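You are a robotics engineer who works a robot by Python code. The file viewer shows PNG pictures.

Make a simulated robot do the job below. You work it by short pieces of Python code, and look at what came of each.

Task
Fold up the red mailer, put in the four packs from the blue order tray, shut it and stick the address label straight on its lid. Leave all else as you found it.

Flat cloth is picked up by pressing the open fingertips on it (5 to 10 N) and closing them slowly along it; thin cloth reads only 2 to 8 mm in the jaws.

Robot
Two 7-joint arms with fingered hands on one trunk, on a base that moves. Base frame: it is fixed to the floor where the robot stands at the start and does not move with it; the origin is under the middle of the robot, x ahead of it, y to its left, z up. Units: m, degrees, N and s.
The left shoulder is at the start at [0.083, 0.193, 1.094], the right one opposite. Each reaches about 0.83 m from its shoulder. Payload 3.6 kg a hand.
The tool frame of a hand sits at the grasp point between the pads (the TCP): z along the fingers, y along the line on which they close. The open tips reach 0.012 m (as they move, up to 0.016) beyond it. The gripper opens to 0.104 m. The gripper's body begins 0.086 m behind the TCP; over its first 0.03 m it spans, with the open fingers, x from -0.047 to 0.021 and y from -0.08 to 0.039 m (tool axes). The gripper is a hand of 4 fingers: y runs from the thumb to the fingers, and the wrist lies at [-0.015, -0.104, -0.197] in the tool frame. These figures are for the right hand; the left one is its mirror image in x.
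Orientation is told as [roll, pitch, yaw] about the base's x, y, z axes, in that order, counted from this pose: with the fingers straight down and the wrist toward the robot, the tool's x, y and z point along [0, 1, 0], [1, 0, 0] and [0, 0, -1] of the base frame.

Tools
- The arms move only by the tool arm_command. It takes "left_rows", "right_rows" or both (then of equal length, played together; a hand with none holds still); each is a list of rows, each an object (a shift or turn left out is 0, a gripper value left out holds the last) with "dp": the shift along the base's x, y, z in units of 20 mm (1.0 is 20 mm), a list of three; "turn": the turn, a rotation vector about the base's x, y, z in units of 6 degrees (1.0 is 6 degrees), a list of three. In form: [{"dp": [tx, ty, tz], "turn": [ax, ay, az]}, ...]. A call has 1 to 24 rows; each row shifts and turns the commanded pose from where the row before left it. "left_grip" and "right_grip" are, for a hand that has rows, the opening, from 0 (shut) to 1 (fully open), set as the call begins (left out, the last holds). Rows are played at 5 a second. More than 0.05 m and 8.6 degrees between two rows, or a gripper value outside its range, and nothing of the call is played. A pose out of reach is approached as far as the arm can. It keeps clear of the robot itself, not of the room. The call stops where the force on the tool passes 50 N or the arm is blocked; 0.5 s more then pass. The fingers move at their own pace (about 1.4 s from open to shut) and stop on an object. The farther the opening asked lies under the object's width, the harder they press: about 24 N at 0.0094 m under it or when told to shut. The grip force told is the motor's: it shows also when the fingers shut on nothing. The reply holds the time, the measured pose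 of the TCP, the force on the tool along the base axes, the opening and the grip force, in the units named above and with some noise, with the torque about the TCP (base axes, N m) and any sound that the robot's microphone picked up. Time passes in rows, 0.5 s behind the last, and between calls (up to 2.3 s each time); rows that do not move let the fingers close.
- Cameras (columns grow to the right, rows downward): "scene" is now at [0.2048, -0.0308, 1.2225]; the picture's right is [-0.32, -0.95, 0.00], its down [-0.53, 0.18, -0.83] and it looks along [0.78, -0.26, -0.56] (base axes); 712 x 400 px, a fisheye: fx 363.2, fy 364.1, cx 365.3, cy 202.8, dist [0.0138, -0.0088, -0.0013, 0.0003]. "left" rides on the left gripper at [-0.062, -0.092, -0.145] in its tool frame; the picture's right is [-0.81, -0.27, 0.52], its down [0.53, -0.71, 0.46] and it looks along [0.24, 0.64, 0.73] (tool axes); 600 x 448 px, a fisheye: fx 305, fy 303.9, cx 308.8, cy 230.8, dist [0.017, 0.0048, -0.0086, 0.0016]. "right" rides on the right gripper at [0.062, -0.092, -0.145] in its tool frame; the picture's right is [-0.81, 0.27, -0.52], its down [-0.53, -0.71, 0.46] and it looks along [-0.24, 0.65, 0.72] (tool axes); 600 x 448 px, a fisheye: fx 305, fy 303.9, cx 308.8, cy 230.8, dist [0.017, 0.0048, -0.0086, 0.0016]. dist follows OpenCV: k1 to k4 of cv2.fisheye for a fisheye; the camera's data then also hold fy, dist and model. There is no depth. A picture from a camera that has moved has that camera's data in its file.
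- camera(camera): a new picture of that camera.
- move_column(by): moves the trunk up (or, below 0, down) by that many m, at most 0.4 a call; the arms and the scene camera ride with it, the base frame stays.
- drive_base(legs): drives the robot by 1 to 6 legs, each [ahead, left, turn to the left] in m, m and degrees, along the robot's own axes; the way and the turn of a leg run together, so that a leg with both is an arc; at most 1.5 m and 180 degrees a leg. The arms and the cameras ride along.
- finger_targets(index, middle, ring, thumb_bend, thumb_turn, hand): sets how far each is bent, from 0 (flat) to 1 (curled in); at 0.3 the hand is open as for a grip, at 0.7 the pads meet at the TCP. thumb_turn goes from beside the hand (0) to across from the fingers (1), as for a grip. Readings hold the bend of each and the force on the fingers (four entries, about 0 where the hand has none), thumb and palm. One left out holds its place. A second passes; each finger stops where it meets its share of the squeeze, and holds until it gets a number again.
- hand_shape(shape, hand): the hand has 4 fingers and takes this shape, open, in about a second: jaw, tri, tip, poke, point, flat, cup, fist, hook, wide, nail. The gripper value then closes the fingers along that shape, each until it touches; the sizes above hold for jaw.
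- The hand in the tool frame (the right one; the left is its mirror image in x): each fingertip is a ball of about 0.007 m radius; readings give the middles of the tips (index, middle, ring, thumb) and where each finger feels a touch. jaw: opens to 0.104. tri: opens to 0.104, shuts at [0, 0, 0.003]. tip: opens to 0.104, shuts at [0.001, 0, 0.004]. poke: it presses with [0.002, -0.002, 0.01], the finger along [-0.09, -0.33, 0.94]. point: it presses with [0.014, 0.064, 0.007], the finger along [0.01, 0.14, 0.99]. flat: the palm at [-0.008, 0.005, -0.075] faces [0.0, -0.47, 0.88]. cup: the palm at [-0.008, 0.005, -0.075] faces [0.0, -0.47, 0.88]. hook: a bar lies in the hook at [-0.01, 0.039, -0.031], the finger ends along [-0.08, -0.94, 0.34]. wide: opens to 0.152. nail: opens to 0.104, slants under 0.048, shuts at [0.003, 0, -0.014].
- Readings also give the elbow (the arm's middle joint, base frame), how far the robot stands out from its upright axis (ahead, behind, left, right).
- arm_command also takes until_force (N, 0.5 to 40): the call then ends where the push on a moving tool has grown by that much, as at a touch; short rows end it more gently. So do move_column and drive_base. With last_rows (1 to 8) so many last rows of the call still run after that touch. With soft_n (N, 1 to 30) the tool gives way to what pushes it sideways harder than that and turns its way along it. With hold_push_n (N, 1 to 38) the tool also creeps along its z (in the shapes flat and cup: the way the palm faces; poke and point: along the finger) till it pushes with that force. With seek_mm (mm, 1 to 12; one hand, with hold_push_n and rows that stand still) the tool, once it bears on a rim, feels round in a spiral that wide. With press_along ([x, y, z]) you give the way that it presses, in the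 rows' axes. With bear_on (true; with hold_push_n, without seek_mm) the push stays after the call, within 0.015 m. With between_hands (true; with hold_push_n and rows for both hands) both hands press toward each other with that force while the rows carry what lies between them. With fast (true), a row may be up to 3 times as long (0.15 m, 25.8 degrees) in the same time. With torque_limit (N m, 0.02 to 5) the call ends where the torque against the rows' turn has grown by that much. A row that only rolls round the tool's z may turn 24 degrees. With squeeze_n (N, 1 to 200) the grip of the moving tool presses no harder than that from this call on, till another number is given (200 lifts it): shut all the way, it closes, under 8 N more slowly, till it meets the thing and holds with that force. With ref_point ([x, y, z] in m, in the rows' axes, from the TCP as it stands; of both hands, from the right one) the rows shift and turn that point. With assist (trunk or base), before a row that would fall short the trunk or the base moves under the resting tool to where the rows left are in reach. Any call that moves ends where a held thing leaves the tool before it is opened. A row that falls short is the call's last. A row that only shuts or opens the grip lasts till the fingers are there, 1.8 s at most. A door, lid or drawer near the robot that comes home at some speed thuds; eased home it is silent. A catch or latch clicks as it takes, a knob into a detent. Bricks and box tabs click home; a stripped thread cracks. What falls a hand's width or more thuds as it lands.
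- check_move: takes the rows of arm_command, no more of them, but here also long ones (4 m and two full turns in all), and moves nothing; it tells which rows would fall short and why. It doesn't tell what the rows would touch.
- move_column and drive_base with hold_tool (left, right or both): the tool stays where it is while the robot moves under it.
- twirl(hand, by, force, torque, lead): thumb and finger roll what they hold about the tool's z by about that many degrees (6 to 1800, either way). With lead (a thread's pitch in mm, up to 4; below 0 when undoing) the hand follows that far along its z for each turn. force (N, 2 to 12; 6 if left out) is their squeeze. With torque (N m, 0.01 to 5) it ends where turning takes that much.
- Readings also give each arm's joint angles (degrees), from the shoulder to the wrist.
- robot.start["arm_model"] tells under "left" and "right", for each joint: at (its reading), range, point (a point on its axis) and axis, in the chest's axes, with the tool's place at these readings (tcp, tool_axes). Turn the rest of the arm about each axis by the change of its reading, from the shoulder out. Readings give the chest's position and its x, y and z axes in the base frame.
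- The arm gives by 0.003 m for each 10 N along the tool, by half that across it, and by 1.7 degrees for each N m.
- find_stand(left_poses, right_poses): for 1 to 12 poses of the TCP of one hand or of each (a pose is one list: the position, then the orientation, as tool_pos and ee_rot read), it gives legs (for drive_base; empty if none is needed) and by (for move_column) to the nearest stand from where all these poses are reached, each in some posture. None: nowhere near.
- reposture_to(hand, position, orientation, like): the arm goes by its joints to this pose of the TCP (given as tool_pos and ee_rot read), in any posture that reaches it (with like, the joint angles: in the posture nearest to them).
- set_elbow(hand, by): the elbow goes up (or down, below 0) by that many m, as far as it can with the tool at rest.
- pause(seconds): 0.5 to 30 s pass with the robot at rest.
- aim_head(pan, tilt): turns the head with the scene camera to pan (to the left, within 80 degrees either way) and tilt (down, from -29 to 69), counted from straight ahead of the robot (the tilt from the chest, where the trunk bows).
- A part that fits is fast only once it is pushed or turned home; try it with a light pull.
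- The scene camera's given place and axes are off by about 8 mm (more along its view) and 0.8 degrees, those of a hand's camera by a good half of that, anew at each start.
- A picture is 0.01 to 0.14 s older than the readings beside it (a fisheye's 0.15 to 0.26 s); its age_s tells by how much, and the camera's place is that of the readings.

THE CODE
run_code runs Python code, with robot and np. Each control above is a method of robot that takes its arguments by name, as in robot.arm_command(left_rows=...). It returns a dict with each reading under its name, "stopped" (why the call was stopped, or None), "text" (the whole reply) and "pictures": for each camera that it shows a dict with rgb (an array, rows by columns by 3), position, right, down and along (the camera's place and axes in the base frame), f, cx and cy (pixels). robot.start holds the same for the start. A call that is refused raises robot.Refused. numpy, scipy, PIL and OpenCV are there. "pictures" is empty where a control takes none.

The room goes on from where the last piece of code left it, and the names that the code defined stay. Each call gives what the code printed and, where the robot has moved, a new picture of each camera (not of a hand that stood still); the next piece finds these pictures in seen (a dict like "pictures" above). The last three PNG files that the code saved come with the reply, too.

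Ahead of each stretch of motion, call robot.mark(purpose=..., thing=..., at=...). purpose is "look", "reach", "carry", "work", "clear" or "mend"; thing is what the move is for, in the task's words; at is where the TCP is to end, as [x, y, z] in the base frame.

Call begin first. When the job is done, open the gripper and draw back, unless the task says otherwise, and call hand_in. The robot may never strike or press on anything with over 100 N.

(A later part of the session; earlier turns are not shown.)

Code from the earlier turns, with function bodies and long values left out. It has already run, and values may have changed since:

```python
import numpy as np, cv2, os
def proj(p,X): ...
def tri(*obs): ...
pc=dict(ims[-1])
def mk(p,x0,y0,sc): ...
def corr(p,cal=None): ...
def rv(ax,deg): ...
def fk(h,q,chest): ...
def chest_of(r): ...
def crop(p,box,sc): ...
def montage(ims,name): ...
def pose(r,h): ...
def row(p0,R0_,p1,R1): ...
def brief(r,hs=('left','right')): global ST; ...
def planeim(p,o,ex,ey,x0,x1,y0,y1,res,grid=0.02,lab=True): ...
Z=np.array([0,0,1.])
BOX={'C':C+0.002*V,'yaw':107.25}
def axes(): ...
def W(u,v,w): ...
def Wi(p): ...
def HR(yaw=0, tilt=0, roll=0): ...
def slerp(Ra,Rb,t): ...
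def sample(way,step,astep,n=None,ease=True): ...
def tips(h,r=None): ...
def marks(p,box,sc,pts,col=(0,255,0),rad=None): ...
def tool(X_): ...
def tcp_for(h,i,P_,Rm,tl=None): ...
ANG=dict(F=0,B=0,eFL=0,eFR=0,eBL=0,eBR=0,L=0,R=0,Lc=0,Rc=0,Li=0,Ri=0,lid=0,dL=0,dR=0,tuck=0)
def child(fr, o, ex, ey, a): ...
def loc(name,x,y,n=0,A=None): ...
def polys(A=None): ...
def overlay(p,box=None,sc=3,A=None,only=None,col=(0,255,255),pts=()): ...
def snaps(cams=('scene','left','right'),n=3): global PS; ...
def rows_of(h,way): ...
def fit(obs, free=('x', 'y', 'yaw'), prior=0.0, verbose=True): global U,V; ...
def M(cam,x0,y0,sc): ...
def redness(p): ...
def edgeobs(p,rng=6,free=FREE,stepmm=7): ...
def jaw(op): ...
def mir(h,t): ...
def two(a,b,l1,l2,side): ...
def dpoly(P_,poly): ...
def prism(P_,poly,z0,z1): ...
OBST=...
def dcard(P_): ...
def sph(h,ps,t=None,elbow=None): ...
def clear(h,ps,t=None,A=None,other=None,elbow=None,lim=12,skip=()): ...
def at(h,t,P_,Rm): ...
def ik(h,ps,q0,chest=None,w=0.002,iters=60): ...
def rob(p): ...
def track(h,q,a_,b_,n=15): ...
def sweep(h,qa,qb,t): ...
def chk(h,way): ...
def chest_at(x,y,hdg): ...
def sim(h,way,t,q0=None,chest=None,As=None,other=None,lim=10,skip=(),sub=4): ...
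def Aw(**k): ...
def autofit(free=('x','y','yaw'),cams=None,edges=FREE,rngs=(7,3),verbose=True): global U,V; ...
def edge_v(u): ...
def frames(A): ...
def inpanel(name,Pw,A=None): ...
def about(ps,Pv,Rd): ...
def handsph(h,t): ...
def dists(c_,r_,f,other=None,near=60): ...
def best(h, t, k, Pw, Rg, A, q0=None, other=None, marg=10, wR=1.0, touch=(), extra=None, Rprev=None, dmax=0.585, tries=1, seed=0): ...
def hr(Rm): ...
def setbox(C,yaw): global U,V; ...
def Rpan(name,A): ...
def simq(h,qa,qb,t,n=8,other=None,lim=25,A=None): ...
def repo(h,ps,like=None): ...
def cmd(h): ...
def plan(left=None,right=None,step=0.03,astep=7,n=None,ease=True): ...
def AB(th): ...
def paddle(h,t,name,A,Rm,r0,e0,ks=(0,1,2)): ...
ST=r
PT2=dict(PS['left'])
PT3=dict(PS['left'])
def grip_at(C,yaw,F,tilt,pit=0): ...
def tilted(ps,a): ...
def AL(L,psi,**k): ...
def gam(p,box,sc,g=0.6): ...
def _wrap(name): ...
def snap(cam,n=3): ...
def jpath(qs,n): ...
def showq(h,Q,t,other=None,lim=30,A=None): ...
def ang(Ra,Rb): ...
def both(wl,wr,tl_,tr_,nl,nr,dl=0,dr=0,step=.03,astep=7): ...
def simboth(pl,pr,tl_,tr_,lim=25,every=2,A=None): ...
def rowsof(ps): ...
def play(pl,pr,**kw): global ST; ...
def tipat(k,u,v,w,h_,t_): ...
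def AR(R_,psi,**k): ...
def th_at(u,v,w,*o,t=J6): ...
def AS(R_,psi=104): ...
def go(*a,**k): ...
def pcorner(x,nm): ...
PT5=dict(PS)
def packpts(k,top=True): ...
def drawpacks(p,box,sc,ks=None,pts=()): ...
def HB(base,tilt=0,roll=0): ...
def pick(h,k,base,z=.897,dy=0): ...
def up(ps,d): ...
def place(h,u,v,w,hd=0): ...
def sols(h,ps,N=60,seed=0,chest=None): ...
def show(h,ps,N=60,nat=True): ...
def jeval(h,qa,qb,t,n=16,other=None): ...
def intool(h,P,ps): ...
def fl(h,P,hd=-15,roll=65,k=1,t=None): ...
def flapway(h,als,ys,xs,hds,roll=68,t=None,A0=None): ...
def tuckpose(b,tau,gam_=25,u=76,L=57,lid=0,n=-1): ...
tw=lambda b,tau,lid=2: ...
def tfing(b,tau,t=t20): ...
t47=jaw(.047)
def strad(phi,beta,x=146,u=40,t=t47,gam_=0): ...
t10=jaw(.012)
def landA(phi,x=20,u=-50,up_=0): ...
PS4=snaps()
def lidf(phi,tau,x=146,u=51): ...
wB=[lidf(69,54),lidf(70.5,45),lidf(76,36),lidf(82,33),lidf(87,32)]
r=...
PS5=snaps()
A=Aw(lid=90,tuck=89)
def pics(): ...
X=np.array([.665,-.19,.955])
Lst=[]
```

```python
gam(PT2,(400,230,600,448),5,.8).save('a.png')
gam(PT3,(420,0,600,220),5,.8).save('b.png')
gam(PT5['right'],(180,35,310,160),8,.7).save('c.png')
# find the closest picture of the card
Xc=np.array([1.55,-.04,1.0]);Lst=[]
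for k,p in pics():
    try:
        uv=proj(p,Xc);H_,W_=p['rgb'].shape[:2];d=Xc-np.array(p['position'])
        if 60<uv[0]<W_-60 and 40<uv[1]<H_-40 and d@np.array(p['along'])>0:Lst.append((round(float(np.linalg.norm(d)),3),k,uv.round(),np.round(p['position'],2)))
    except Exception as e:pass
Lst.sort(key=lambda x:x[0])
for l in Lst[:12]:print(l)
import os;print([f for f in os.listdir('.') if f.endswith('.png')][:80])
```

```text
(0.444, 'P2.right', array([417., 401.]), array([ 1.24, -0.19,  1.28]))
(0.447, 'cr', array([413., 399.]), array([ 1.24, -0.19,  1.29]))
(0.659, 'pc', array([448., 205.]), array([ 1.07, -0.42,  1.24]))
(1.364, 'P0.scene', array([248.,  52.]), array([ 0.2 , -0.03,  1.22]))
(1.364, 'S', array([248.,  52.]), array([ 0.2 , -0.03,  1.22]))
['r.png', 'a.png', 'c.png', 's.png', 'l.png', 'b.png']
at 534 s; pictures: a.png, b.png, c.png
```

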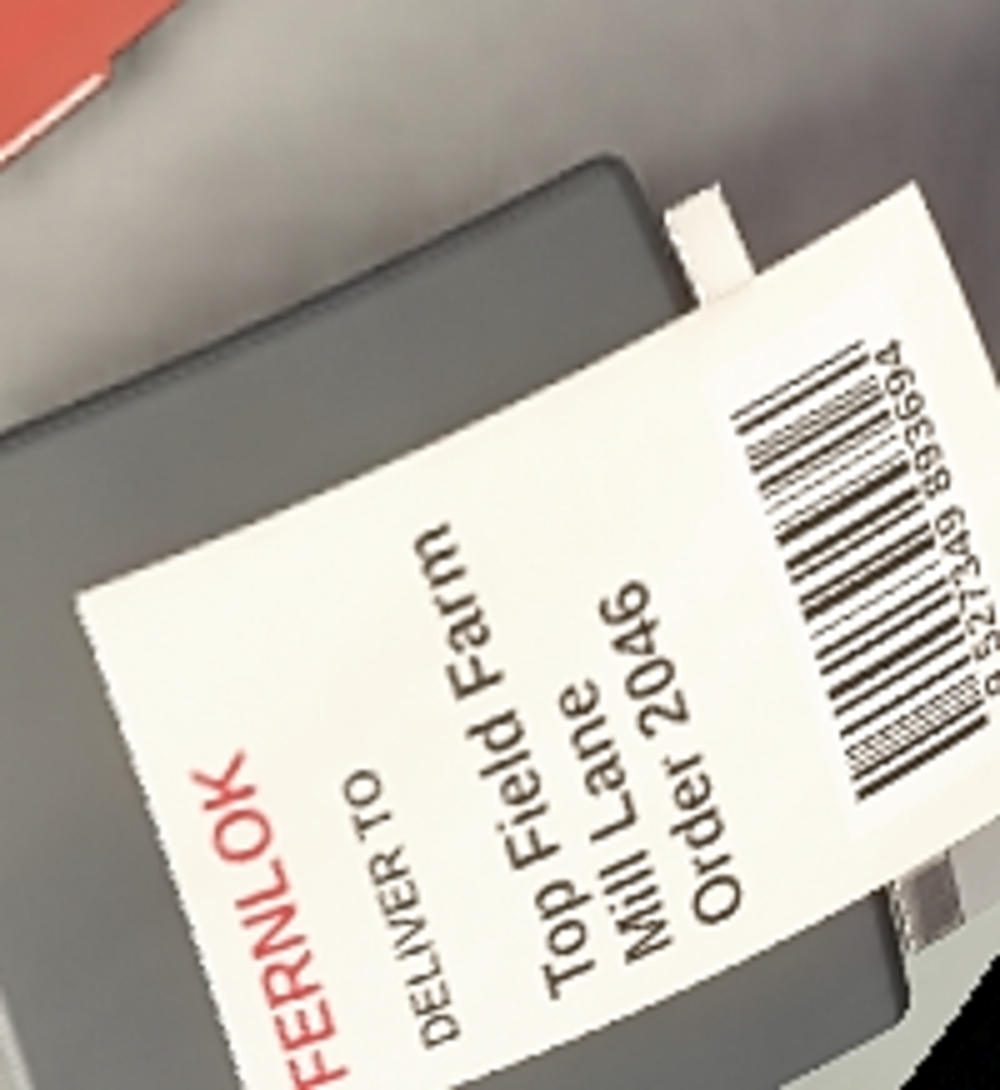

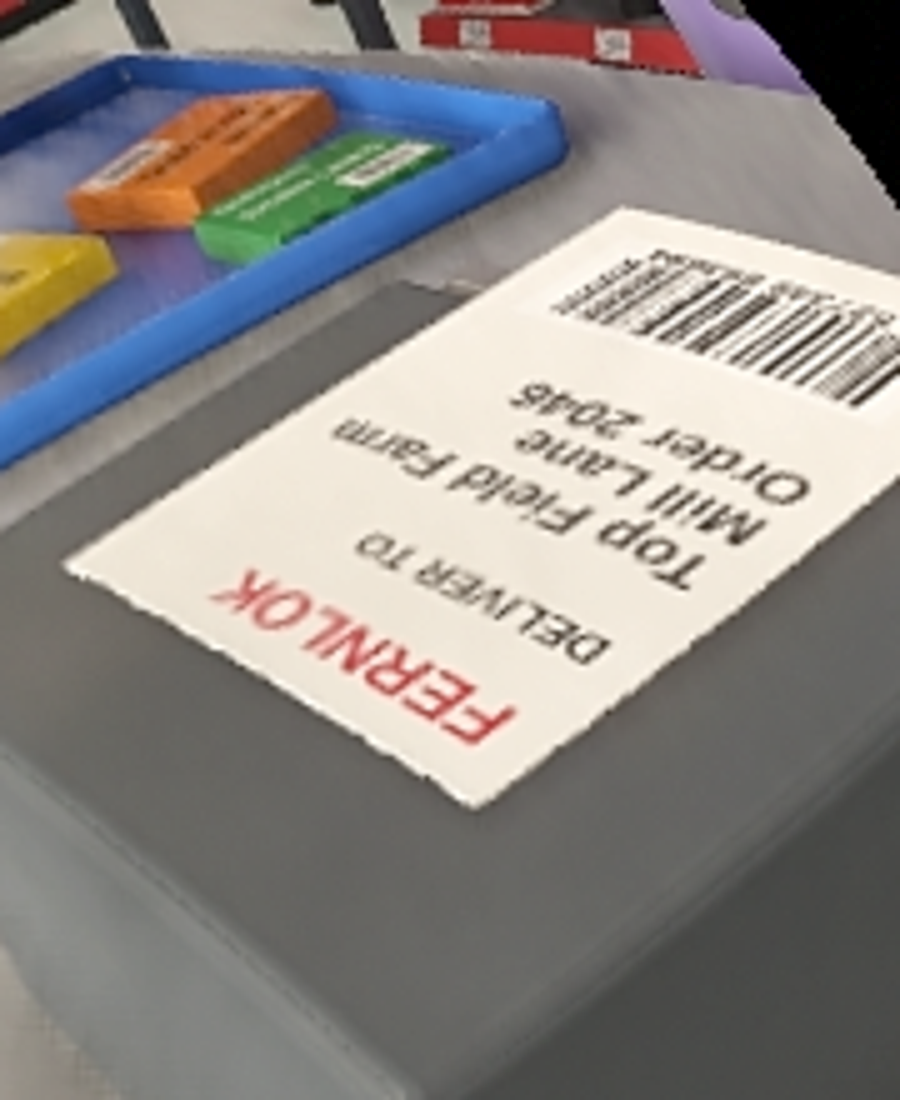

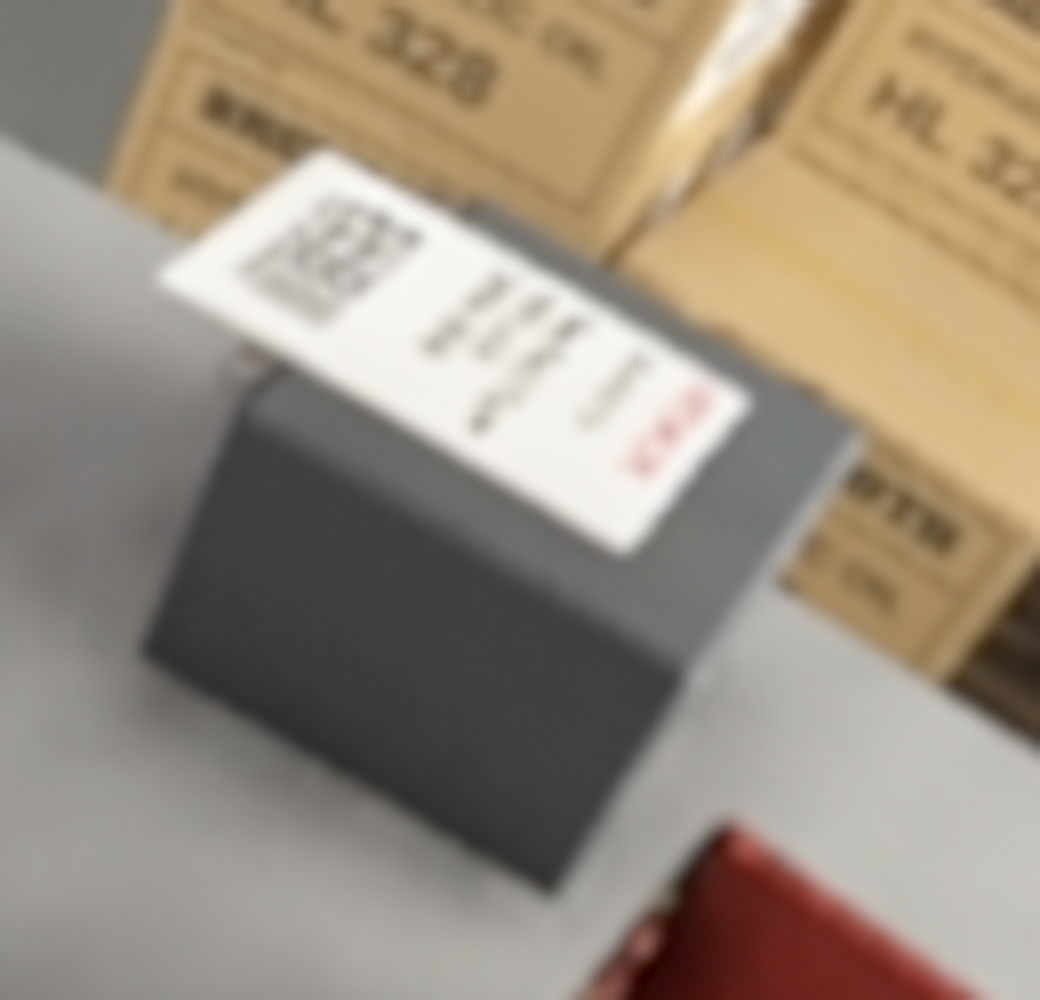

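```python
gam(pc,(290,90,600,320),4,.8).save('a.png')
def cc(p,cam):
    q_=dict(p);q_.setdefault('cam',cam);return corr(q_)
p2=mk(cc(PT2,'left'),400,230,5);p3=mk(cc(PT3,'left'),420,0,5);p5=mk(cc(PT5['right'],'right'),180,35,8);ps5=mk(corr(PS5['scene']),135,205,9)
obs={'far-right':[p2(76,597),p3(63,567),p5(627,556),ps5(640,221)],'far-left':[p3(476,808),p5(752,402),ps5(257,270)],'near-right':[p2(916,181),p3(621,205),p5(160,278),ps5(606,821)],'near-left':[p5(327,148),ps5(183,862)],
     'disp near-right':[p2(617,150),p3(405,282),ps5(738,615)],'disp far-right':[p5(685,672),ps5(762,100)],'bar end':[p2(717,185),ps5(682,682)]}
LB={}
for k,o in obs.items():
    X,e=tri(*o);LB[k]=X;print(k,X.round(4),e)
for a,b in(('far-right','near-right'),('far-left','near-left'),('far-right','far-left'),('near-right','near-left')):
    d=LB[a]-LB[b];print(a,b,round(np.linalg.norm(d),4),round(np.degrees(np.arctan2(d[1],d[0])),1))
```

```text
far-right [ 0.6899 -0.0912  0.9558] [0.0019, 0.0018, 0.0029, 0.0008]
far-left [ 0.614  -0.1016  0.957 ] [0.0027, 0.0024, 0.0004]
near-right [ 0.7069 -0.2033  0.9568] [0.0017, 0.0014, 0.0029, 0.0014]
near-left [ 0.63   -0.2141  0.9554] [0.0011, 0.0011]
disp near-right [ 0.723  -0.1685  0.9545] [0.0006, 0.0027, 0.0027]
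disp far-right [ 0.7065 -0.0626  0.9535] [0.0003, 0.0003]
bar end [ 0.7162 -0.179   0.956 ] [0.0006, 0.0006]
far-right near-right 0.1134 98.6
far-left near-left 0.1137 98.1
far-right far-left 0.0766 7.8
near-right near-left 0.0777 8.0
at 534 s; pictures: a.png
```

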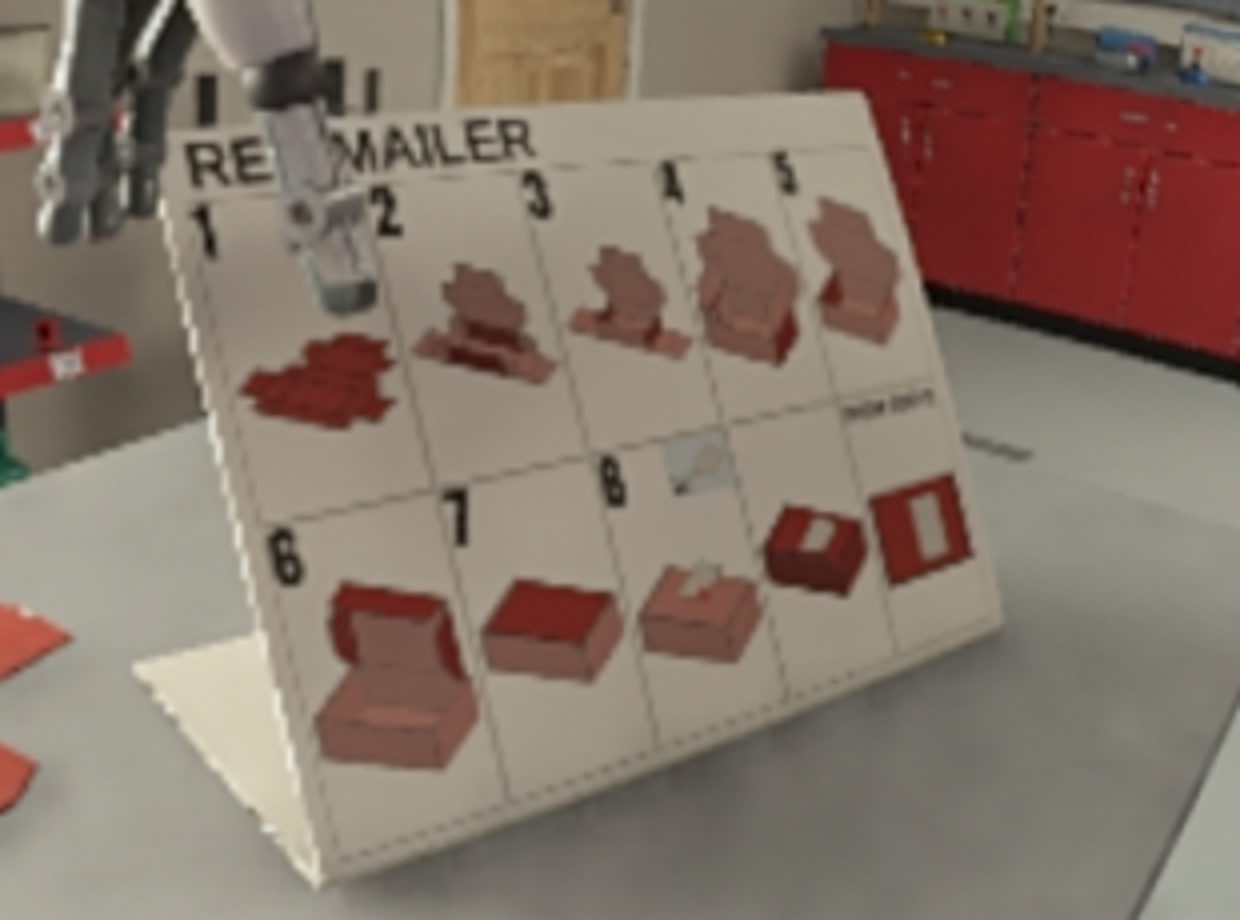

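```python
LC=np.mean([LB[k] for k in('far-right','far-left','near-right','near-left')],0);LC[2]=.956;LH=98.2
def dirv(a):return np.array([np.cos(np.radians(a)),np.sin(np.radians(a)),0])
def SUP(base,pitch=0):
    # fingers under, thumb on top; pointing along 'base', pitch>0: tips lower than the wrist
    z=dirv(base)*np.cos(np.radians(pitch))-Z*np.sin(np.radians(pitch));y=-Z*np.cos(np.radians(pitch))-dirv(base)*np.sin(np.radians(pitch))
    return np.stack([np.cross(y,z),y,z],1)
near=LC-dirv(LH)*.0568
OBST['disp']=([tuple(LB['disp far-right'][:2]),tuple(LB['disp near-right'][:2]-dirv(LH)[:2]*.010),tuple(LB['disp near-right'][:2]-dirv(LH)[:2]*.010-dirv(LH-90)[:2]*.12),tuple(LB['disp far-right'][:2]-dirv(LH-90)[:2]*.12)][::-1],.8802,.956)
print(OBST['disp'])
ANG.update(lid=90,tuck=89)
for psi in (0,-25,-45):
    Rg=SUP(LH+psi);g=at('left',[0,0,.0035],near+dirv(LH)*.011,Rg)
    print('psi',psi)
    S_=sols('left',g,80);S_.sort(key=lambda s:-s[2])
    for q,el,m in S_[:5]:print('   ',q.round().astype(int),el.round(2),round(m),clear('left',g,jaw(.02),elbow=el,lim=30))
    Rp=SUP(BOX['yaw']+psi,12);pp=at('left',[0,0,.0035],W(0,-44,110),Rp)
    S_=sols('left',pp,60);S_.sort(key=lambda s:-s[2])
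    for q,el,m in S_[:3]:print('  p',q.round().astype(int),el.round(2),round(m),clear('left',pp,jaw(.002),elbow=el,lim=12))
```

```text
([(np.float64(0.5877452346280754), np.float64(-0.07968598135636512)), (np.float64(0.6056640962048038), np.float64(-0.19551590114073655)), (np.float64(0.7244372439137384), np.float64(-0.17840042909607515)), (np.float64(0.70651838233701), np.float64(-0.06257050931170371))], 0.8802, 0.956)
psi 0
    [ -31    9   -1  142   -5  -46 -167] [ 0.71 -0.68  1.05] 2 {'f1-table': 23, 'f2-table': 20, 'f0-table': 22, 't2-disp': 7, 'f1-disp': 11, 'f2-disp': 15, 'f0-disp': 12, 'th-disp': 24, 't3-disp': 14, 't1-disp': 3, 't0-disp': 4}
    [  6  66 -58 142 149  71  89] [ 0.46 -0.52  1.14] 2 {'f1-table': 23, 'f2-table': 20, 'f0-table': 22, 't2-disp': 7, 'f1-disp': 11, 'f2-disp': 15, 'f0-disp': 12, 'th-disp': 24, 't3-disp': 14, 't1-disp': 3, 't0-disp': 4}
    [ 34  69 -88 142 -31 -77 -81] [ 0.45 -0.47  1.16] 2 {'f1-table': 23, 'f2-table': 20, 'f0-table': 22, 't2-disp': 7, 'f1-disp': 11, 'f2-disp': 15, 'f0-disp': 12, 'th-disp': 24, 't3-disp': 14, 't1-disp': 3, 't0-disp': 4}
    [ 22  68 -75 142 -31 -75 -85] [ 0.45 -0.49  1.15] 2 {'f1-table': 23, 'f2-table': 20, 'f0-table': 22, 't2-disp': 7, 'f1-disp': 11, 'f2-disp': 15, 'f0-disp': 12, 'th-disp': 24, 't3-disp': 14, 't1-disp': 3, 't0-disp': 4}
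    [ -29   28  -10  142  -18  -50 -140] [ 0.61 -0.67  1.06] 2 {'f1-table': 23, 'f2-table': 20, 'f0-table': 22, 't2-disp': 7, 'f1-disp': 11, 'f2-disp': 15, 'f0-disp': 12, 'th-disp': 24, 't3-disp': 14, 't1-disp': 3, 't0-disp': 4}
  p [ 81  22 -96 109  25 -84 -88] [ 0.62 -0.22  1.18] 31 {'f1-F': -9, 'f2-F': -9, 'f0-F': -6, 't2-lid': 10, 'f1-lid': -8, 'f2-lid': -8, 'f0-lid': -8, 't1-lid': 9, 't0-lid': 10, 'f1-tuck': -7, 'f2-tuck': -6, 'f0-tuck': -6}
  p [  34    3  -42  109  -10  -91 -142] [ 0.72 -0.36  1.01] 24 {'f1-F': -9, 'f2-F': -9, 'f0-F': -6, 't2-lid': 10, 'f1-lid': -8, 'f2-lid': -8, 'f0-lid': -8, 't1-lid': 9, 't0-lid': 10, 'f1-tuck': -7, 'f2-tuck': -6, 'f0-tuck': -6}
  p [  55   18  -67  109    9  -92 -114] [ 0.64 -0.28  1.07] 23 {'f1-F': -9, 'f2-F': -9, 'f0-F': -6, 't2-lid': 10, 'f1-lid': -8, 'f2-lid': -8, 'f0-lid': -8, 't1-lid': 9, 't0-lid': 10, 'f1-tuck': -7, 'f2-tuck': -6, 'f0-tuck': -6}
psi -25
    [-30  12  18 138  47 -51 147] [ 0.68 -0.68  1.05] 6 {'f1-table': 23, 'f2-table': 20, 'f0-table': 22, 't2-disp': 19, 'f1-disp': 15, 'f2-disp': 25, 'f0-disp': 9, 'th-disp': 23, 't3-disp': 14, 't1-disp': 8, 't0-disp': 2}
    [-22  -6  27 138  50 -66 131] [ 0.77 -0.64  1.02] 6 {'f1-table': 23, 'f2-table': 20, 'f0-table': 22, 't2-disp': 19, 'f1-disp': 15, 'f2-disp': 25, 'f0-disp': 9, 'th-disp': 23, 't3-disp': 14, 't1-disp': 8, 't0-disp': 2}
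    [ 11  85 -63 138 141  38  98] [ 0.42 -0.51  1.24] 6 {'f1-table': 23, 'f2-table': 20, 'f0-table': 22, 't2-disp': 19, 'f1-disp': 15, 'f2-disp': 25, 'f0-disp': 9, 'th-disp': 23, 't3-disp': 14, 't1-disp': 8, 't0-disp': 2}
    [  0  84 -51 138 141  38  96] [ 0.43 -0.51  1.23] 6 {'f1-table': 23, 'f2-table': 20, 'f0-table': 22, 't2-disp': 19, 'f1-disp': 15, 'f2-disp': 25, 'f0-disp': 9, 'th-disp': 23, 't3-disp': 14, 't1-disp': 8, 't0-disp': 2}
    [-15  83 -35 138 143  36  93] [ 0.43 -0.53  1.23] 6 {'f1-table': 23, 'f2-table': 20, 'f0-table': 22, 't2-disp': 19, 'f1-disp': 15, 'f2-disp': 25, 'f0-disp': 9, 'th-disp': 23, 't3-disp': 14, 't1-disp': 8, 't0-disp': 2}
  p [  56   31  -65  114   25  -72 -136] [ 0.57 -0.3   1.09] 30 {'f1-F': -5, 'f2-F': -6, 'f0-F': -4, 't2-lid': 10, 'f1-lid': -8, 'f2-lid': -3, 'f0-lid': -8, 't1-lid': 9, 't0-lid': 10, 'f1-tuck': -6, 'f2-tuck': -4, 'f0-tuck': -7}
  p [  50   28  -58  114   23  -74 -142] [ 0.59 -0.32  1.07] 30 {'f1-F': -5, 'f2-F': -6, 'f0-F': -4, 't2-lid': 10, 'f1-lid': -8, 'f2-lid': -3, 'f0-lid': -8, 't1-lid': 9, 't0-lid': 10, 'f1-tuck': -6, 'f2-tuck': -4, 'f0-tuck': -7}
  p [  80   35  -93  114   29  -62 -114] [ 0.55 -0.26  1.18] 30 {'f1-F': -5, 'f2-F': -6, 'f0-F': -4, 't2-lid': 10, 'f1-lid': -8, 'f2-lid': -3, 'f0-lid': -8, 't1-lid': 9, 't0-lid': 10, 'f1-tuck': -6, 'f2-tuck': -4, 'f0-tuck': -7}
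psi -45
    [  80   92 -126  129  111   11  122] [ 0.42 -0.51  1.27] 15 {'f1-table': 23, 'f2-table': 20, 'f0-table': 22, 't2-disp': 26, 'f1-disp': 17, 'f0-disp': 5, 'th-disp': 21, 't3-disp': 13, 't1-disp': 11, 't0-disp': 0}
    [ 23  91 -69 129 109  12 125] [ 0.42 -0.51  1.27] 15 {'f1-table': 23, 'f2-table': 20, 'f0-table': 22, 't2-disp': 26, 'f1-disp': 17, 'f0-disp': 5, 'th-disp': 21, 't3-disp': 13, 't1-disp': 11, 't0-disp': 0}
    [-28  94 -21 129 106  15 129] [ 0.42 -0.49  1.28] 15 {'f1-table': 23, 'f2-table': 20, 'f0-table': 22, 't2-disp': 26, 'f1-disp': 17, 'f0-disp': 5, 'th-disp': 21, 't3-disp': 13, 't1-disp': 11, 't0-disp': 0}
    [ 43  91 -90 129 109  12 124] [ 0.42 -0.51  1.27] 15 {'f1-table': 23, 'f2-table': 20, 'f0-table': 22, 't2-disp': 26, 'f1-disp': 17, 'f0-disp': 5, 'th-disp': 21, 't3-disp': 13, 't1-disp': 11, 't0-disp': 0}
    [-44 102 -10 129 103  24 136] [ 0.42 -0.45  1.3 ] 15 {'f1-table': 23, 'f2-table': 20, 'f0-table': 22, 't2-disp': 26, 'f1-disp': 17, 'f0-disp': 5, 'th-disp': 21, 't3-disp': 13, 't1-disp': 11, 't0-disp': 0}
  p [  87   41 -100  110   46  -40 -140] [ 0.52 -0.27  1.22] 32 {'f1-F': -6, 'f2-F': -1, 'f0-F': -2, 't2-lid': 10, 'f1-lid': -8, 'f2-lid': -3, 'f0-lid': -9, 't1-lid': 9, 't0-lid': 10, 'f1-tuck': -9, 'f2-tuck': -2, 'f0-tuck': -6}
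  p [  87   41 -100  110   46  -40 -141] [ 0.52 -0.27  1.22] 31 {'f1-F': -6, 'f2-F': -1, 'f0-F': -2, 't2-lid': 10, 'f1-lid': -8, 'f2-lid': -3, 'f0-lid': -9, 't1-lid': 9, 't0-lid': 10, 'f1-tuck': -9, 'f2-tuck': -2, 'f0-tuck': -6}
  p [  66   40  -74  110 -133   52   23] [ 0.53 -0.3   1.15] 31 {'f1-F': -6, 'f2-F': -1, 'f0-F': -2, 't2-lid': 10, 'f1-lid': -8, 'f2-lid': -3, 'f0-lid': -9, 't1-lid': 9, 't0-lid': 10, 'f1-tuck': -9, 'f2-tuck': -2, 'f0-tuck': -6}
at 534 s; pictures: none, as the robot has not moved
```

```python
psi=-20
Rg=SUP(LH+psi);gL=at('left',[0,0,.0035],near+dirv(LH)*.012-dirv(LH-90)*.003,Rg)
preL=(gL[0]-Rg[:,2]*.032-dirv(LH-90)*.004,Rg)
S_=[s for s in sols('left',preL,150) if s[0][5]<0 and s[0][1]<80 and s[0][6]<0];S_.sort(key=lambda s:s[1][2])
for q,el,m in S_[::max(1,len(S_)//8)]:print('   ',q.round().astype(int),el.round(2),round(m))
ql0=np.array(ST['left_joint angles']);ch=chest_of(ST)
qt=min(S_,key=lambda s:abs(s[1][2]-1.13))[0];print(qt.round())
for s in np.linspace(0,1,9):
    p,Rm,pts,_=fk('left',ql0*(1-s)+qt*s,ch);print(round(s,2),p.round(3),Rm[:,2].round(2),Rm[:,1].round(2),pts[3].round(2),clear('left',(p,Rm),jaw(.028),elbow=pts[3],lim=40))
```

```text
[ -45   36   10  140   21  -28 -172] [ 0.56 -0.7   1.13] 0
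    [ -45   36   10  140   21  -28 -172] [ 0.56 -0.7   1.13] 0
    [ -45   36   10  140   21  -28 -172] [ 0.56 -0.7   1.13] 0
    [ -45   36   10  140   21  -28 -172] [ 0.56 -0.7   1.13] 0
    [ -45   37   10  140   21  -27 -171] [ 0.56 -0.7   1.14] 1
    [ -45   37   10  140   20  -27 -170] [ 0.56 -0.7   1.14] 2
    [ -46   38   10  140   19  -27 -169] [ 0.56 -0.7   1.14] 3
    [ -46   39   10  140   17  -27 -167] [ 0.55 -0.7   1.14] 4
    [ -46   42    9  140   12  -26 -160] [ 0.54 -0.69  1.15] 4
    [ -47   45    7  140    6  -25 -152] [ 0.53 -0.68  1.16] 4
    [ -49   61    2  140  -23  -28 -114] [ 0.47 -0.64  1.19] 4
    [-48  74  -6 140 -39 -36 -91] [ 0.44 -0.58  1.22] 4
    [-47  77  -8 140 -41 -37 -88] [ 0.44 -0.57  1.23] 4
    [-44  79 -11 140 -43 -40 -84] [ 0.43 -0.56  1.23] 4
[ -45.   36.   10.  140.   21.  -28. -172.]
0.0 [0.823 0.133 0.976] [ 0.09 -0.06 -0.99] [0.63 0.78 0.  ] [ 0.64 -0.2   1.2 ] {'t2-B': 27, 'f1-B': 23, 'f2-B': 34, 'f0-B': 15, 'th-B': 18, 't3-B': 10, 't1-B': 15, 't0-B': 6, 't2-lid': 28, 'f1-lid': 24, 'f2-lid': 36, 'f0-lid': 15, 'th-lid': 9, 't3-lid': -1, 't1-lid': 17, 't0-lid': 7}
0.12 [0.847 0.081 0.895] [ 0.05  0.06 -1.  ] [0.83 0.55 0.08] [ 0.63 -0.24  1.13] {'t2-base': 8, 'f1-base': 12, 'f2-base': 16, 'f0-base': 13, 'th-base': 11, 't3-base': 1, 't1-base': 3, 't0-base': 4, 't2-B': 11, 'f1-B': 13, 'f2-B': -4, 'palm-B': 7, 'f0-B': 28, 't1-B': 25, 't0-B': 40, 'f1-lid': -10, 'f2-lid': -10, 'palm-lid': -10, 'f0-lid': -10, 'th-lid': -9, 'neck-lid': 18, 'neck-L': 35, 'neck-Lc': 29, 'neck-Li': 29, 'neck-dL': 29, 't2-table': 10, 'f1-table': 14, 'f2-table': 18, 'f0-table': 15, 'th-table': 13, 't3-table': 3, 't1-table': 5, 't0-table': 6}
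0.25 [0.852 0.033 0.842] [ 0.05  0.25 -0.97] [0.94 0.33 0.13] [ 0.62 -0.3   1.07] {'t2-base': 22, 'f1-base': -8, 'f2-base': -6, 'palm-base': 20, 'f0-base': -5, 'th-base': -10, 't3-base': 35, 't1-base': 30, 't0-base': 32, 'cam-F': 16, 'palm-F': 5, 'f0-F': 36, 'th-F': 10, 'neck-F': -8, 'wrist-F': 12, 'f1-lid': 40, 'cam-lid': 18, 'f2-lid': 36, 'palm-lid': -3, 'th-lid': 17, 'neck-lid': -31, 'wrist-lid': 11, 'cam-tuck': 17, 'palm-tuck': 2, 'f0-tuck': 33, 'th-tuck': 7, 'neck-tuck': -13, 'wrist-tuck': 14, 'cam-eFL': 24, 'neck-eFL': -2, 'wrist-eFL': 14, 'neck-eBL': 38, 'cam-L': 22, 'arm-L': 38, 'neck-L': -4, 'wrist-L': 10, 'cam-Lc': 20, 'arm-Lc': 40, 'neck-Lc': -11, 'wrist-Lc': 8, 'cam-Li': 20, 'palm-Li': 38, 'neck-Li': -12, 'wrist-Li': 12, 'cam-dL': 24, 'palm-dL': 37, 'neck-dL': -13, 'wrist-dL': 13, 't2-table': -7, 'f1-table': -9, 'f2-table': -8, 'palm-table': 22, 'f0-table': -9, 'th-table': -10, 't3-table': -8, 't1-table': -7, 't0-table': -7, 'cam-disp': 35, 'arm-disp': 20, 'wrist-disp': 31}
0.38 [ 0.834 -0.01   0.811] [ 0.02  0.47 -0.88] [0.99 0.14 0.1 ] [ 0.61 -0.37  1.03] {'f1-base': -10, 'f2-base': -8, 'palm-base': -10, 'f0-base': 8, 'th-base': 7, 'neck-base': 20, 'f1-F': -8, 'f2-F': 6, 'palm-F': -18, 'f0-F': 8, 'th-F': 5, 'neck-F': -5, 'wrist-F': 27, 'palm-lid': 30, 'neck-lid': 16, 'wrist-lid': 35, 'f1-tuck': 3, 'f2-tuck': 4, 'palm-tuck': -16, 'f0-tuck': 18, 'th-tuck': 12, 'neck-tuck': -2, 'wrist-tuck': 35, 'palm-eFL': 32, 'th-eFL': 36, 'neck-eFL': 5, 'wrist-eFL': 28, 'palm-L': 33, 'th-L': 36, 'neck-L': 5, 'wrist-L': 26, 'neck-Lc': 14, 'wrist-Lc': 29, 'palm-Li': 26, 'th-Li': 34, 'neck-Li': 5, 'wrist-Li': 32, 'palm-dL': 34, 'neck-dL': 19, 'wrist-dL': 38, 't2-table': -7, 'f1-table': -10, 'cam-table': 6, 'f2-table': -10, 'palm-table': -17, 'f0-table': -10, 'th-table': -16, 'neck-table':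 12, 't3-table': -8, 't1-table': -7, 't0-table': -7, 'palm-tray': 40, 'cam-disp': -4, 'arm-disp': -18, 'neck-disp': 3, 'wrist-disp': -19}
0.5 [ 0.796 -0.052  0.8  ] [-0.05  0.68 -0.74] [ 1.    0.01 -0.06] [ 0.6  -0.44  1.01] {'f2-base': 34, 'palm-base': 36, 'f2-F': 34, 'palm-F': 35, 'palm-tuck': 40, 't2-table': -7, 'f1-table': -10, 'cam-table': -24, 'f2-table': -10, 'arm-table': 36, 'palm-table': -19, 'f0-table': -10, 'th-table': -17, 'neck-table': -7, 't3-table': -8, 't1-table': -7, 'wrist-table': 33, 't0-table': -7, 'cam-disp': -9, 'arm-disp': -5, 'palm-disp': 40, 'th-disp': 38, 'neck-disp': -32, 'wrist-disp': -42}
0.62 [ 0.744 -0.098  0.81 ] [-0.13  0.84 -0.53] [ 0.94 -0.06 -0.33] [ 0.59 -0.52  1.01] {'t2-table': -7, 'f1-table': -10, 'cam-table': -24, 'f2-table': -10, 'arm-table': 36, 'palm-table': -19, 'f0-table': -10, 'th-table': -17, 'neck-table': -8, 't3-table': -8, 't1-table': -7, 'wrist-table': 32, 't0-table': -7, 'palm-disp': -5, 'th-disp': -5, 'neck-disp': -20, 'wrist-disp': 15}
0.75 [ 0.693 -0.147  0.841] [-0.14  0.94 -0.3 ] [ 0.76 -0.09 -0.64] [ 0.59 -0.6   1.04] {'t2-table': -7, 'f1-table': -10, 'cam-table': 3, 'f2-table': -10, 'palm-table': -18, 'f0-table': -10, 'th-table': -11, 'neck-table': 9, 't3-table': -8, 't1-table': -7, 't0-table': -7, 't2-disp': 27, 'f1-disp': 35, 'f2-disp': 28, 'palm-disp': 22, 'th-disp': -8, 'neck-disp': 39, 't3-disp': 18, 't1-disp': 39}
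0.88 [ 0.659 -0.193  0.893] [-0.03  0.99 -0.1 ] [ 0.43 -0.08 -0.9 ] [ 0.58 -0.66  1.08] {'t2-table': -2, 'f1-table': -10, 'f2-table': -10, 'palm-table': -17, 'f0-table': -10, 'th-table': 28, 't3-table': 24, 't1-table': -7, 't0-table': -7, 't2-disp': 3, 'f1-disp': 8, 'f2-disp': 11, 'f0-disp': 13, 'th-disp': 2, 't3-disp': -7, 't1-disp': -2, 't0-disp': 4}
1.0 [ 0.652 -0.233  0.956] [0.2  0.98 0.  ] [ 0. -0. -1.] [ 0.56 -0.7   1.13] {'f1-table': 20, 'f2-table': 17, 'palm-table': 37, 'f0-table': 20, 'f0-disp': 39, 't3-disp': 39, 't1-disp': 36, 't0-disp': 31}
at 534 s; pictures: none, as the robot has not moved
```

```python
psi=-25
Rg=SUP(LH+psi);gL=at('left',[0,0,.0035],near+dirv(LH)*.0115-dirv(LH-90)*.005,Rg)
preL=(gL[0]-Rg[:,2]*.034-dirv(LH-90)*.004,Rg)
Rj=lambda s:fk('left',ql0*(1-s)+qt*s,ch)[1]
pL0=pose(ST,'left')
wL=[up(pL0,.025),(np.array([.785,.07,1.04]),Rj(.2)),(np.array([.70,-.05,1.065]),rv(Z,-12)@Rj(.48)),(np.array([.635,-.16,1.045]),rv(Z,-25)@Rj(.72)),(np.array([.615,-.228,.995]),rv(Z,-18)@Rj(.9)),(preL[0]+[-.008,-.005,.006],rv(Z,-4)@Rg),preL]
q=sim('left',wL+[gL],jaw(.028),lim=25,sub=8)
print(chk('left',wL+[gL]))
waitR=(W(95,25,165),HR(45,0,0))
wR=[up(pose(ST,'right'),.012),(W(44,-85,125),HR(3,26)),waitR]
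q=sim('right',wR,t47,lim=15);print(chk('right',wR))
```

```text
0 [ 85  17 -71  50  85 -55 -18] err 0 d 0.569 [ 0.64 -0.2   1.21] {'t3-lid': 24}
1 [ 81  36 -67  78  92 -56 -41] err 0 d 0.503 [ 0.55 -0.25  1.2 ] {}
2 [ 67  69 -59 113 103 -47 -90] err 0 d 0.379 [ 0.44 -0.4   1.22] {}
3 [  60   99  -75  130  128  -25 -172] err 0 d 0.307 [ 0.42 -0.53  1.31] {}
4 [  72  107 -113  136   72    3 -172] err 0 d 0.281 [ 0.43 -0.58  1.31] {}
5 [  92  100 -147  137  -56  -26  -72] err 0 d 0.276 [ 0.43 -0.56  1.27] {'f2-table': 23}
6 [  88   92 -147  138  -53  -38  -70] err 0 d 0.270 [ 0.42 -0.52  1.27] {'f1-table': 20, 'f2-table': 17, 'f0-table': 20}
7 [  90   84 -145  137  -45  -43  -72] err 0 d 0.274 [ 0.42 -0.48  1.26] {'f1-table': 20, 'f2-table': 17, 'f0-table': 20, 't2-disp': 18, 'f1-disp': 15, 'f0-disp': 8, 't3-disp': 17, 't1-disp': 8, 't0-disp': 1}
left hand would fall short: row 5, 6 (row 5: joint 3, 7 at its end (1 is at the shoulder); short by 0.043 m and 18.0 degrees; another posture of the arm reaches the last pose; with assist the robot looks for a place from which the rows are in reach)
0 [ 56  31 -85 120 -24 -90  88] err 0 d 0.352 [ 1.23 -0.24  1.09] {'t2-lid': 8, 't1-lid': 5, 't0-lid': 6, 't2-tuck': 13, 't1-tuck': 11, 't0-tuck': 12}
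1 [ 62  34 -79 125  -8 -90  81] err 0 d 0.328 [ 1.24 -0.22  1.11] {}
2 [ 90  39 -79  86  77 -55   4] err 0 d 0.480 [ 1.26 -0.17  1.24] {}
every row is in reach
at 534 s; pictures: scene
```

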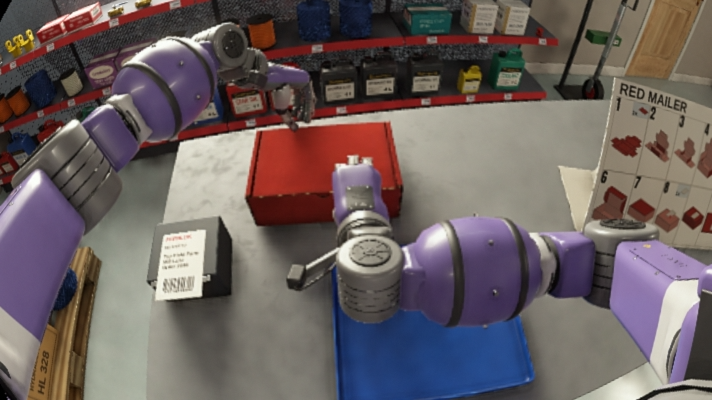

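```python
for psi in (15,30,45):
    Rg=SUP(LH+psi);g=at('right',[0,0,.0035],near+dirv(LH)*.011+dirv(LH-90)*.005,Rg)
    print('psi',psi)
    S_=[s for s in sols('right',g,120) if s[0][5]<0 and s[0][1]<90];S_.sort(key=lambda s:s[1][2])
    for q,el,m in S_[::max(1,len(S_)//5)]:print('   ',q.round().astype(int),el.round(2),round(m),{k:v for k,v in clear('right',g,jaw(.02),elbow=el,lim=60).items() if 'arm' in k or 'wrist' in k})
    Rp=SUP(BOX['yaw']+psi,20);pp=at('right',[0,0,.0035],W(5,-40,122),Rp)
    S_=[s for s in sols('right',pp,80) if s[0][5]<0 and s[0][1]<90];S_.sort(key=lambda s:s[1][2])
    for q,el,m in S_[::max(1,len(S_)//3)]:print('  p',q.round().astype(int),el.round(2),round(m),clear('right',pp,jaw(.002),elbow=el,lim=12))
```

```text
psi 15
    [  16  -13  -74   96  -44  -78 -126] [ 1.01 -0.43  0.99] 10 {}
    [  29  -11  -85   96  -33  -87 -114] [ 1.02 -0.37  1.  ] 12 {'arm-tray': 53}
    [  -5  -22  -59   96  -58  -60 -141] [ 0.99 -0.53  1.02] 1 {}
    [  -7  -23  -58   96  -59  -58 -143] [ 0.98 -0.54  1.02] 0 {}
    [  42  -11  -94   96  -22  -93 -103] [ 1.01 -0.31  1.03] 12 {}
    [  79  -23 -122   96   17  -95  -62] [ 0.95 -0.22  1.16] 0 {}
  p [  29  -12  -24  110  -11  -98 -172] [ 1.03 -0.34  1.01] 0 {'f1-F': 9, 'f2-F': 6, 'f0-F': 8, 'f1-lid': 5, 'f2-lid': 7, 'f0-lid': 4, 'f1-tuck': 7, 'f2-tuck': 7, 'f0-tuck': 5}
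  p [  46   12  -47  110   14  -97 -140] [ 1.14 -0.26  1.04] 18 {'f1-F': 9, 'f2-F': 6, 'f0-F': 8, 'f1-lid': 5, 'f2-lid': 7, 'f0-lid': 4, 'f1-tuck': 7, 'f2-tuck': 7, 'f0-tuck': 5}
  p [  64   23  -69  110   28  -89 -120] [ 1.19 -0.2   1.11] 26 {'f1-F': 9, 'f2-F': 6, 'f0-F': 8, 'f1-lid': 5, 'f2-lid': 7, 'f0-lid': 4, 'f1-tuck': 7, 'f2-tuck': 7, 'f0-tuck': 5}
  p [ 130    0 -146  110   49  -37  -57] [ 1.07 -0.16  1.41] 1 {'f1-F': 9, 'f2-F': 6, 'f0-F': 8, 'f1-lid': 5, 'f2-lid': 7, 'f0-lid': 4, 'f1-tuck': 7, 'f2-tuck': 7, 'f0-tuck': 5}
psi 30
    [  17   -5  -71  105  -31  -69 -140] [ 1.06 -0.42  0.98] 18 {'arm-table': 57}
    [   9   -8  -66  105  -34  -65 -148] [ 1.05 -0.46  0.98] 15 {}
    [  -6  -17  -54  105  -38  -54 -165] [ 1.01 -0.54  1.01] 6 {}
    [ -11  -21  -51  105  -38  -50 -172] [ 1.   -0.56  1.02] 0 {}
    [  45   -1  -94  105  -17  -82 -112] [ 1.06 -0.29  1.03] 22 {}
  p [ 29 -10 -18 112   1 -98 172] [ 1.04 -0.34  1.01] 0 {'f1-F': 8, 'f2-F': 10, 'f0-F': 10, 'f1-lid': 5, 'f2-lid': 8, 'f0-lid': 3, 'f1-tuck': 6, 'f2-tuck': 8, 'f0-tuck': 6}
  p [  35    4  -29  112   13  -96 -172] [ 1.11 -0.3   1.01] 0 {'f1-F': 8, 'f2-F': 10, 'f0-F': 10, 'f1-lid': 5, 'f2-lid': 8, 'f0-lid': 3, 'f1-tuck': 6, 'f2-tuck': 8, 'f0-tuck': 6}
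  p [  53   24  -53  112   30  -86 -146] [ 1.2  -0.23  1.08] 26 {'f1-F': 8, 'f2-F': 10, 'f0-F': 10, 'f1-lid': 5, 'f2-lid': 8, 'f0-lid': 3, 'f1-tuck': 6, 'f2-tuck': 8, 'f0-tuck': 6}
  p [ 129    8 -147  112   39  -29  -68] [ 1.11 -0.16  1.41] 0 {'f1-F': 8, 'f2-F': 10, 'f0-F': 10, 'f1-lid': 5, 'f2-lid': 8, 'f0-lid': 3, 'f1-tuck': 6, 'f2-tuck': 8, 'f0-tuck': 6}
psi 45
    [  13   -2  -62  111  -14  -61 -165] [ 1.08 -0.44  0.98] 7 {'arm-table': 60}
    [   8   -4  -57  111  -14  -59 -172] [ 1.07 -0.46  0.98] 0 {}
    [ -3 -13 -48 111 -14 -56 171] [ 1.03 -0.52  1.  ] 1 {}
    [-13 -22 -41 111 -13 -52 154] [ 0.99 -0.56  1.03] 1 {}
    [-14 -23 -41 111 -12 -52 153] [ 0.99 -0.57  1.03] 0 {}
    [  65    4 -107  111   -3  -70 -103] [ 1.08 -0.21  1.09] 27 {}
  p [  32   -4  -15  110   15 -100  160] [ 1.07 -0.32  1.01] 12 {'f1-F': 9, 'f2-F': 7, 'f1-lid': 4, 'f2-lid': 8, 'f0-lid': 3, 'f1-tuck': 6, 'f2-tuck': 8, 'f0-tuck': 10}
  p [ 36   7 -24 110  25 -95 172] [ 1.12 -0.3   1.02] 0 {'f1-F': 9, 'f2-F': 7, 'f1-lid': 4, 'f2-lid': 8, 'f0-lid': 3, 'f1-tuck': 6, 'f2-tuck': 8, 'f0-tuck': 10}
  p [  46   22  -41  110   37  -85 -171] [ 1.2  -0.26  1.06] 1 {'f1-F': 9, 'f2-F': 7, 'f1-lid': 4, 'f2-lid': 8, 'f0-lid': 3, 'f1-tuck': 6, 'f2-tuck': 8, 'f0-tuck': 10}
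  p [ 127   16 -147  110   39  -19  -89] [ 1.15 -0.16  1.4 ] 0 {'f1-F': 9, 'f2-F': 7, 'f1-lid': 4, 'f2-lid': 8, 'f0-lid': 3, 'f1-tuck': 6, 'f2-tuck': 8, 'f0-tuck': 10}
at 534 s; pictures: none, as the robot has not moved
```

```python
psi=22
Rg=SUP(LH+psi);gR=at('right',[0,0,.0035],near+dirv(LH)*.011+dirv(LH-90)*.004,Rg)
preR=(gR[0]-Rg[:,2]*.034,Rg)
qr0=np.array(ST['right_joint angles'])
qt=ik('right',preR,[50,0,-98,102,-15,-84,-105])[0];print(qt.round())
Rj=lambda s:fk('right',qr0*(1-s)+qt*s,ch)[1]
for s in np.linspace(0,1,6):
    p,Rm,pts,_=fk('right',qr0*(1-s)+qt*s,ch);print(round(s,2),p.round(3),Rm[:,2].round(2),Rm[:,1].round(2),pts[3].round(2),clear('right',(p,Rm),jaw(.03),elbow=pts[3],lim=25))
pR0=pose(ST,'right')
wR=[up(pR0,.014),(pR0[0]+[-.003,-.03,.045],pR0[1]),(np.array([.885,-.115,1.02]),Rj(.18)),(np.array([.835,-.17,1.02]),Rj(.42)),(np.array([.78,-.21,1.005]),Rj(.66)),(np.array([.725,-.232,.975]),Rj(.88)),preR]
waitL=(W(-52,62,150),HR(-42,0,-6))
wL=[up(pose(ST,'left'),.02),waitL]
pl,pr=both(wL,wR,0,0,5,27,astep=8,step=.025)
simboth(pl,pr,t10,jaw(.035),lim=30)
print(chk('right',wR+[gR]))
```

```text
[  45.   -5. -101.  105.  -20.  -94. -102.]
0.0 [ 0.914 -0.036  0.954] [-0.03  0.54 -0.84] [-0.05  0.84  0.54] [ 1.23 -0.24  1.08] {'t2-F': 1, 'f1-F': 8, 'f2-F': 9, 'f0-F': 8, 't3-F': 19, 't1-F': 3, 't0-F': 3, 't2-lid': -7, 'f1-lid': -1, 'f2-lid': 2, 'f0-lid': 0, 't1-lid': -5, 't0-lid': -6, 't2-tuck': -3, 'f1-tuck': 3, 'f2-tuck': 5, 'f0-tuck': 4, 't3-tuck': 23, 't1-tuck': -1, 't0-tuck': -1}
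0.2 [ 0.886 -0.076  0.925] [ 0.29  0.56 -0.78] [-0.58  0.75  0.32] [ 1.19 -0.24  1.06] {'t2-F': 13, 'f1-F': 14, 'f2-F': 10, 'f0-F': 19, 't1-F': 16, 't0-F': 22, 't2-lid': 24, 'f1-lid': 20, 'f2-lid': 15, 't2-tuck': 17, 'f1-tuck': 18, 'f2-tuck': 14, 'f0-tuck': 23, 't1-tuck': 20, 'th-tray': 13, 't3-tray': 7}
0.4 [ 0.856 -0.11   0.917] [ 0.43  0.72 -0.54] [-0.89  0.45 -0.09] [ 1.15 -0.25  1.05] {'f0-table': 25, 't0-table': 21, 'th-tray': 18, 't3-tray': 13}
0.6 [ 0.812 -0.142  0.924] [ 0.3   0.92 -0.26] [-0.83  0.11 -0.54] [ 1.12 -0.26  1.04] {'f0-table': 12, 't0-table': 19, 'f2-disp': 17, 'palm-disp': 23}
0.8 [ 0.755 -0.179  0.939] [-0.07  1.   -0.06] [-0.47 -0.08 -0.88] [ 1.08 -0.28  1.03] {'f1-table': 16, 'f2-table': 22, 'f0-table': 7, 't2-disp': -4, 'f1-disp': 3, 'f2-disp': 3, 'f0-disp': 17, 't1-disp': 2, 't0-disp': 17}
1.0 [ 0.69  -0.23   0.956] [-0.5   0.86  0.  ] [-0.  0. -1.] [ 1.04 -0.3   1.03] {'f1-table': 20, 'f2-table': 17, 'f0-table': 19}
0 [ 83  16 -71  47  85 -53 -20] [ 55  31 -86 118 -25 -89  89] 0 0 {'t2-B': 20, 'f1-B': 17, 'f2-B': 28, 'f0-B': 11, 'th-B': 15, 't3-B': 6, 't1-B': 8, 't0-B': 2, 't2-lid': 22, 'f1-lid': 18, 'f2-lid': 29, 'f0-lid': 10, 'th-lid': 9, 't3-lid': -1, 't1-lid': 10, 't0-lid': 1} | R {'t2-F': 2, 'f1-F': 8, 'f2-F': 10, 'f0-F': 9, 't3-F': 23, 't1-F': 4, 't0-F': 3, 't2-lid': -7, 'f1-lid': 0, 'f2-lid': 3, 'f0-lid': 1, 't1-lid': -6, 't0-lid': -7, 't2-tuck': -2, 'f1-tuck': 4, 'f2-tuck': 7, 'f0-tuck': 5, 't3-tuck': 26, 't1-tuck': 0, 't0-tuck': -1}
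2 [ 85  17 -71  51  85 -55 -17] [ 56  30 -85 125 -24 -95  85] 0 0 {'t3-B': 26, 't1-B': 24, 't0-B': 24, 't3-lid': 22, 't1-lid': 23, 't0-lid': 22} | R {'t2-F': 29, 't1-F': 26, 't0-F': 26, 't2-lid': 27, 't1-lid': 23, 't0-lid': 24, 't2-tuck': 28, 't1-tuck': 24, 't0-tuck': 25}
4 [ 87  22 -72  60  84 -57 -12] [  59   28  -88  130  -21 -102   74] 0 0 {} | R {}
6 [ 87  24 -72  62  84 -58 -10] [  64   23  -92  132  -17 -108   61] 0 0 {} | R {}
8 [ 87  24 -72  62  84 -58 -10] [  68   17  -96  132  -12 -112   49] 0 0 {} | R {}
10 [ 87  24 -72  62  84 -58 -10] [  72   12 -100  130   -8 -115   38] 0 0 {} | R {}
12 [ 87  24 -72  62  84 -58 -10] [  60    7  -94  128  -16 -115   11] 0 0 {} | R {}
14 [ 87  24 -72  62  84 -58 -10] [  60    3  -97  126  -15 -115   -3] 0 0 {} | R {}
16 [ 87  24 -72  62  84 -58 -10] [  62   -1 -101  123  -11 -115  -12] 0 0 {} | R {}
18 [ 87  24 -72  62  84 -58 -10] [  65   -5 -106  120   -6 -115  -22] 0 0 {} | R {}
20 [ 87  24 -72  62  84 -58 -10] [  68   -8 -111  117   -2 -112  -31] 0 0 {} | R {}
22 [ 87  24 -72  62  84 -58 -10] [  70  -12 -115  113    2 -109  -40] 0 0 {} | R {}
24 [ 87  24 -72  62  84 -58 -10] [  73  -15 -119  110    7 -105  -50] 0 0 {} | R {}
26 [ 87  24 -72  62  84 -58 -10] [  77  -19 -123  106   10  -98  -61] 0 0 {} | R {'f1-table': 22, 'f2-table': 20, 'f0-table': 20}
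27 [ 87  24 -72  62  84 -58 -10] [  78  -19 -124  105   11  -97  -64] 0 0 {} | R {'f1-table': 18, 'f2-table': 15, 'f0-table': 17}
every row is in reach
at 534 s; pictures: scene
```

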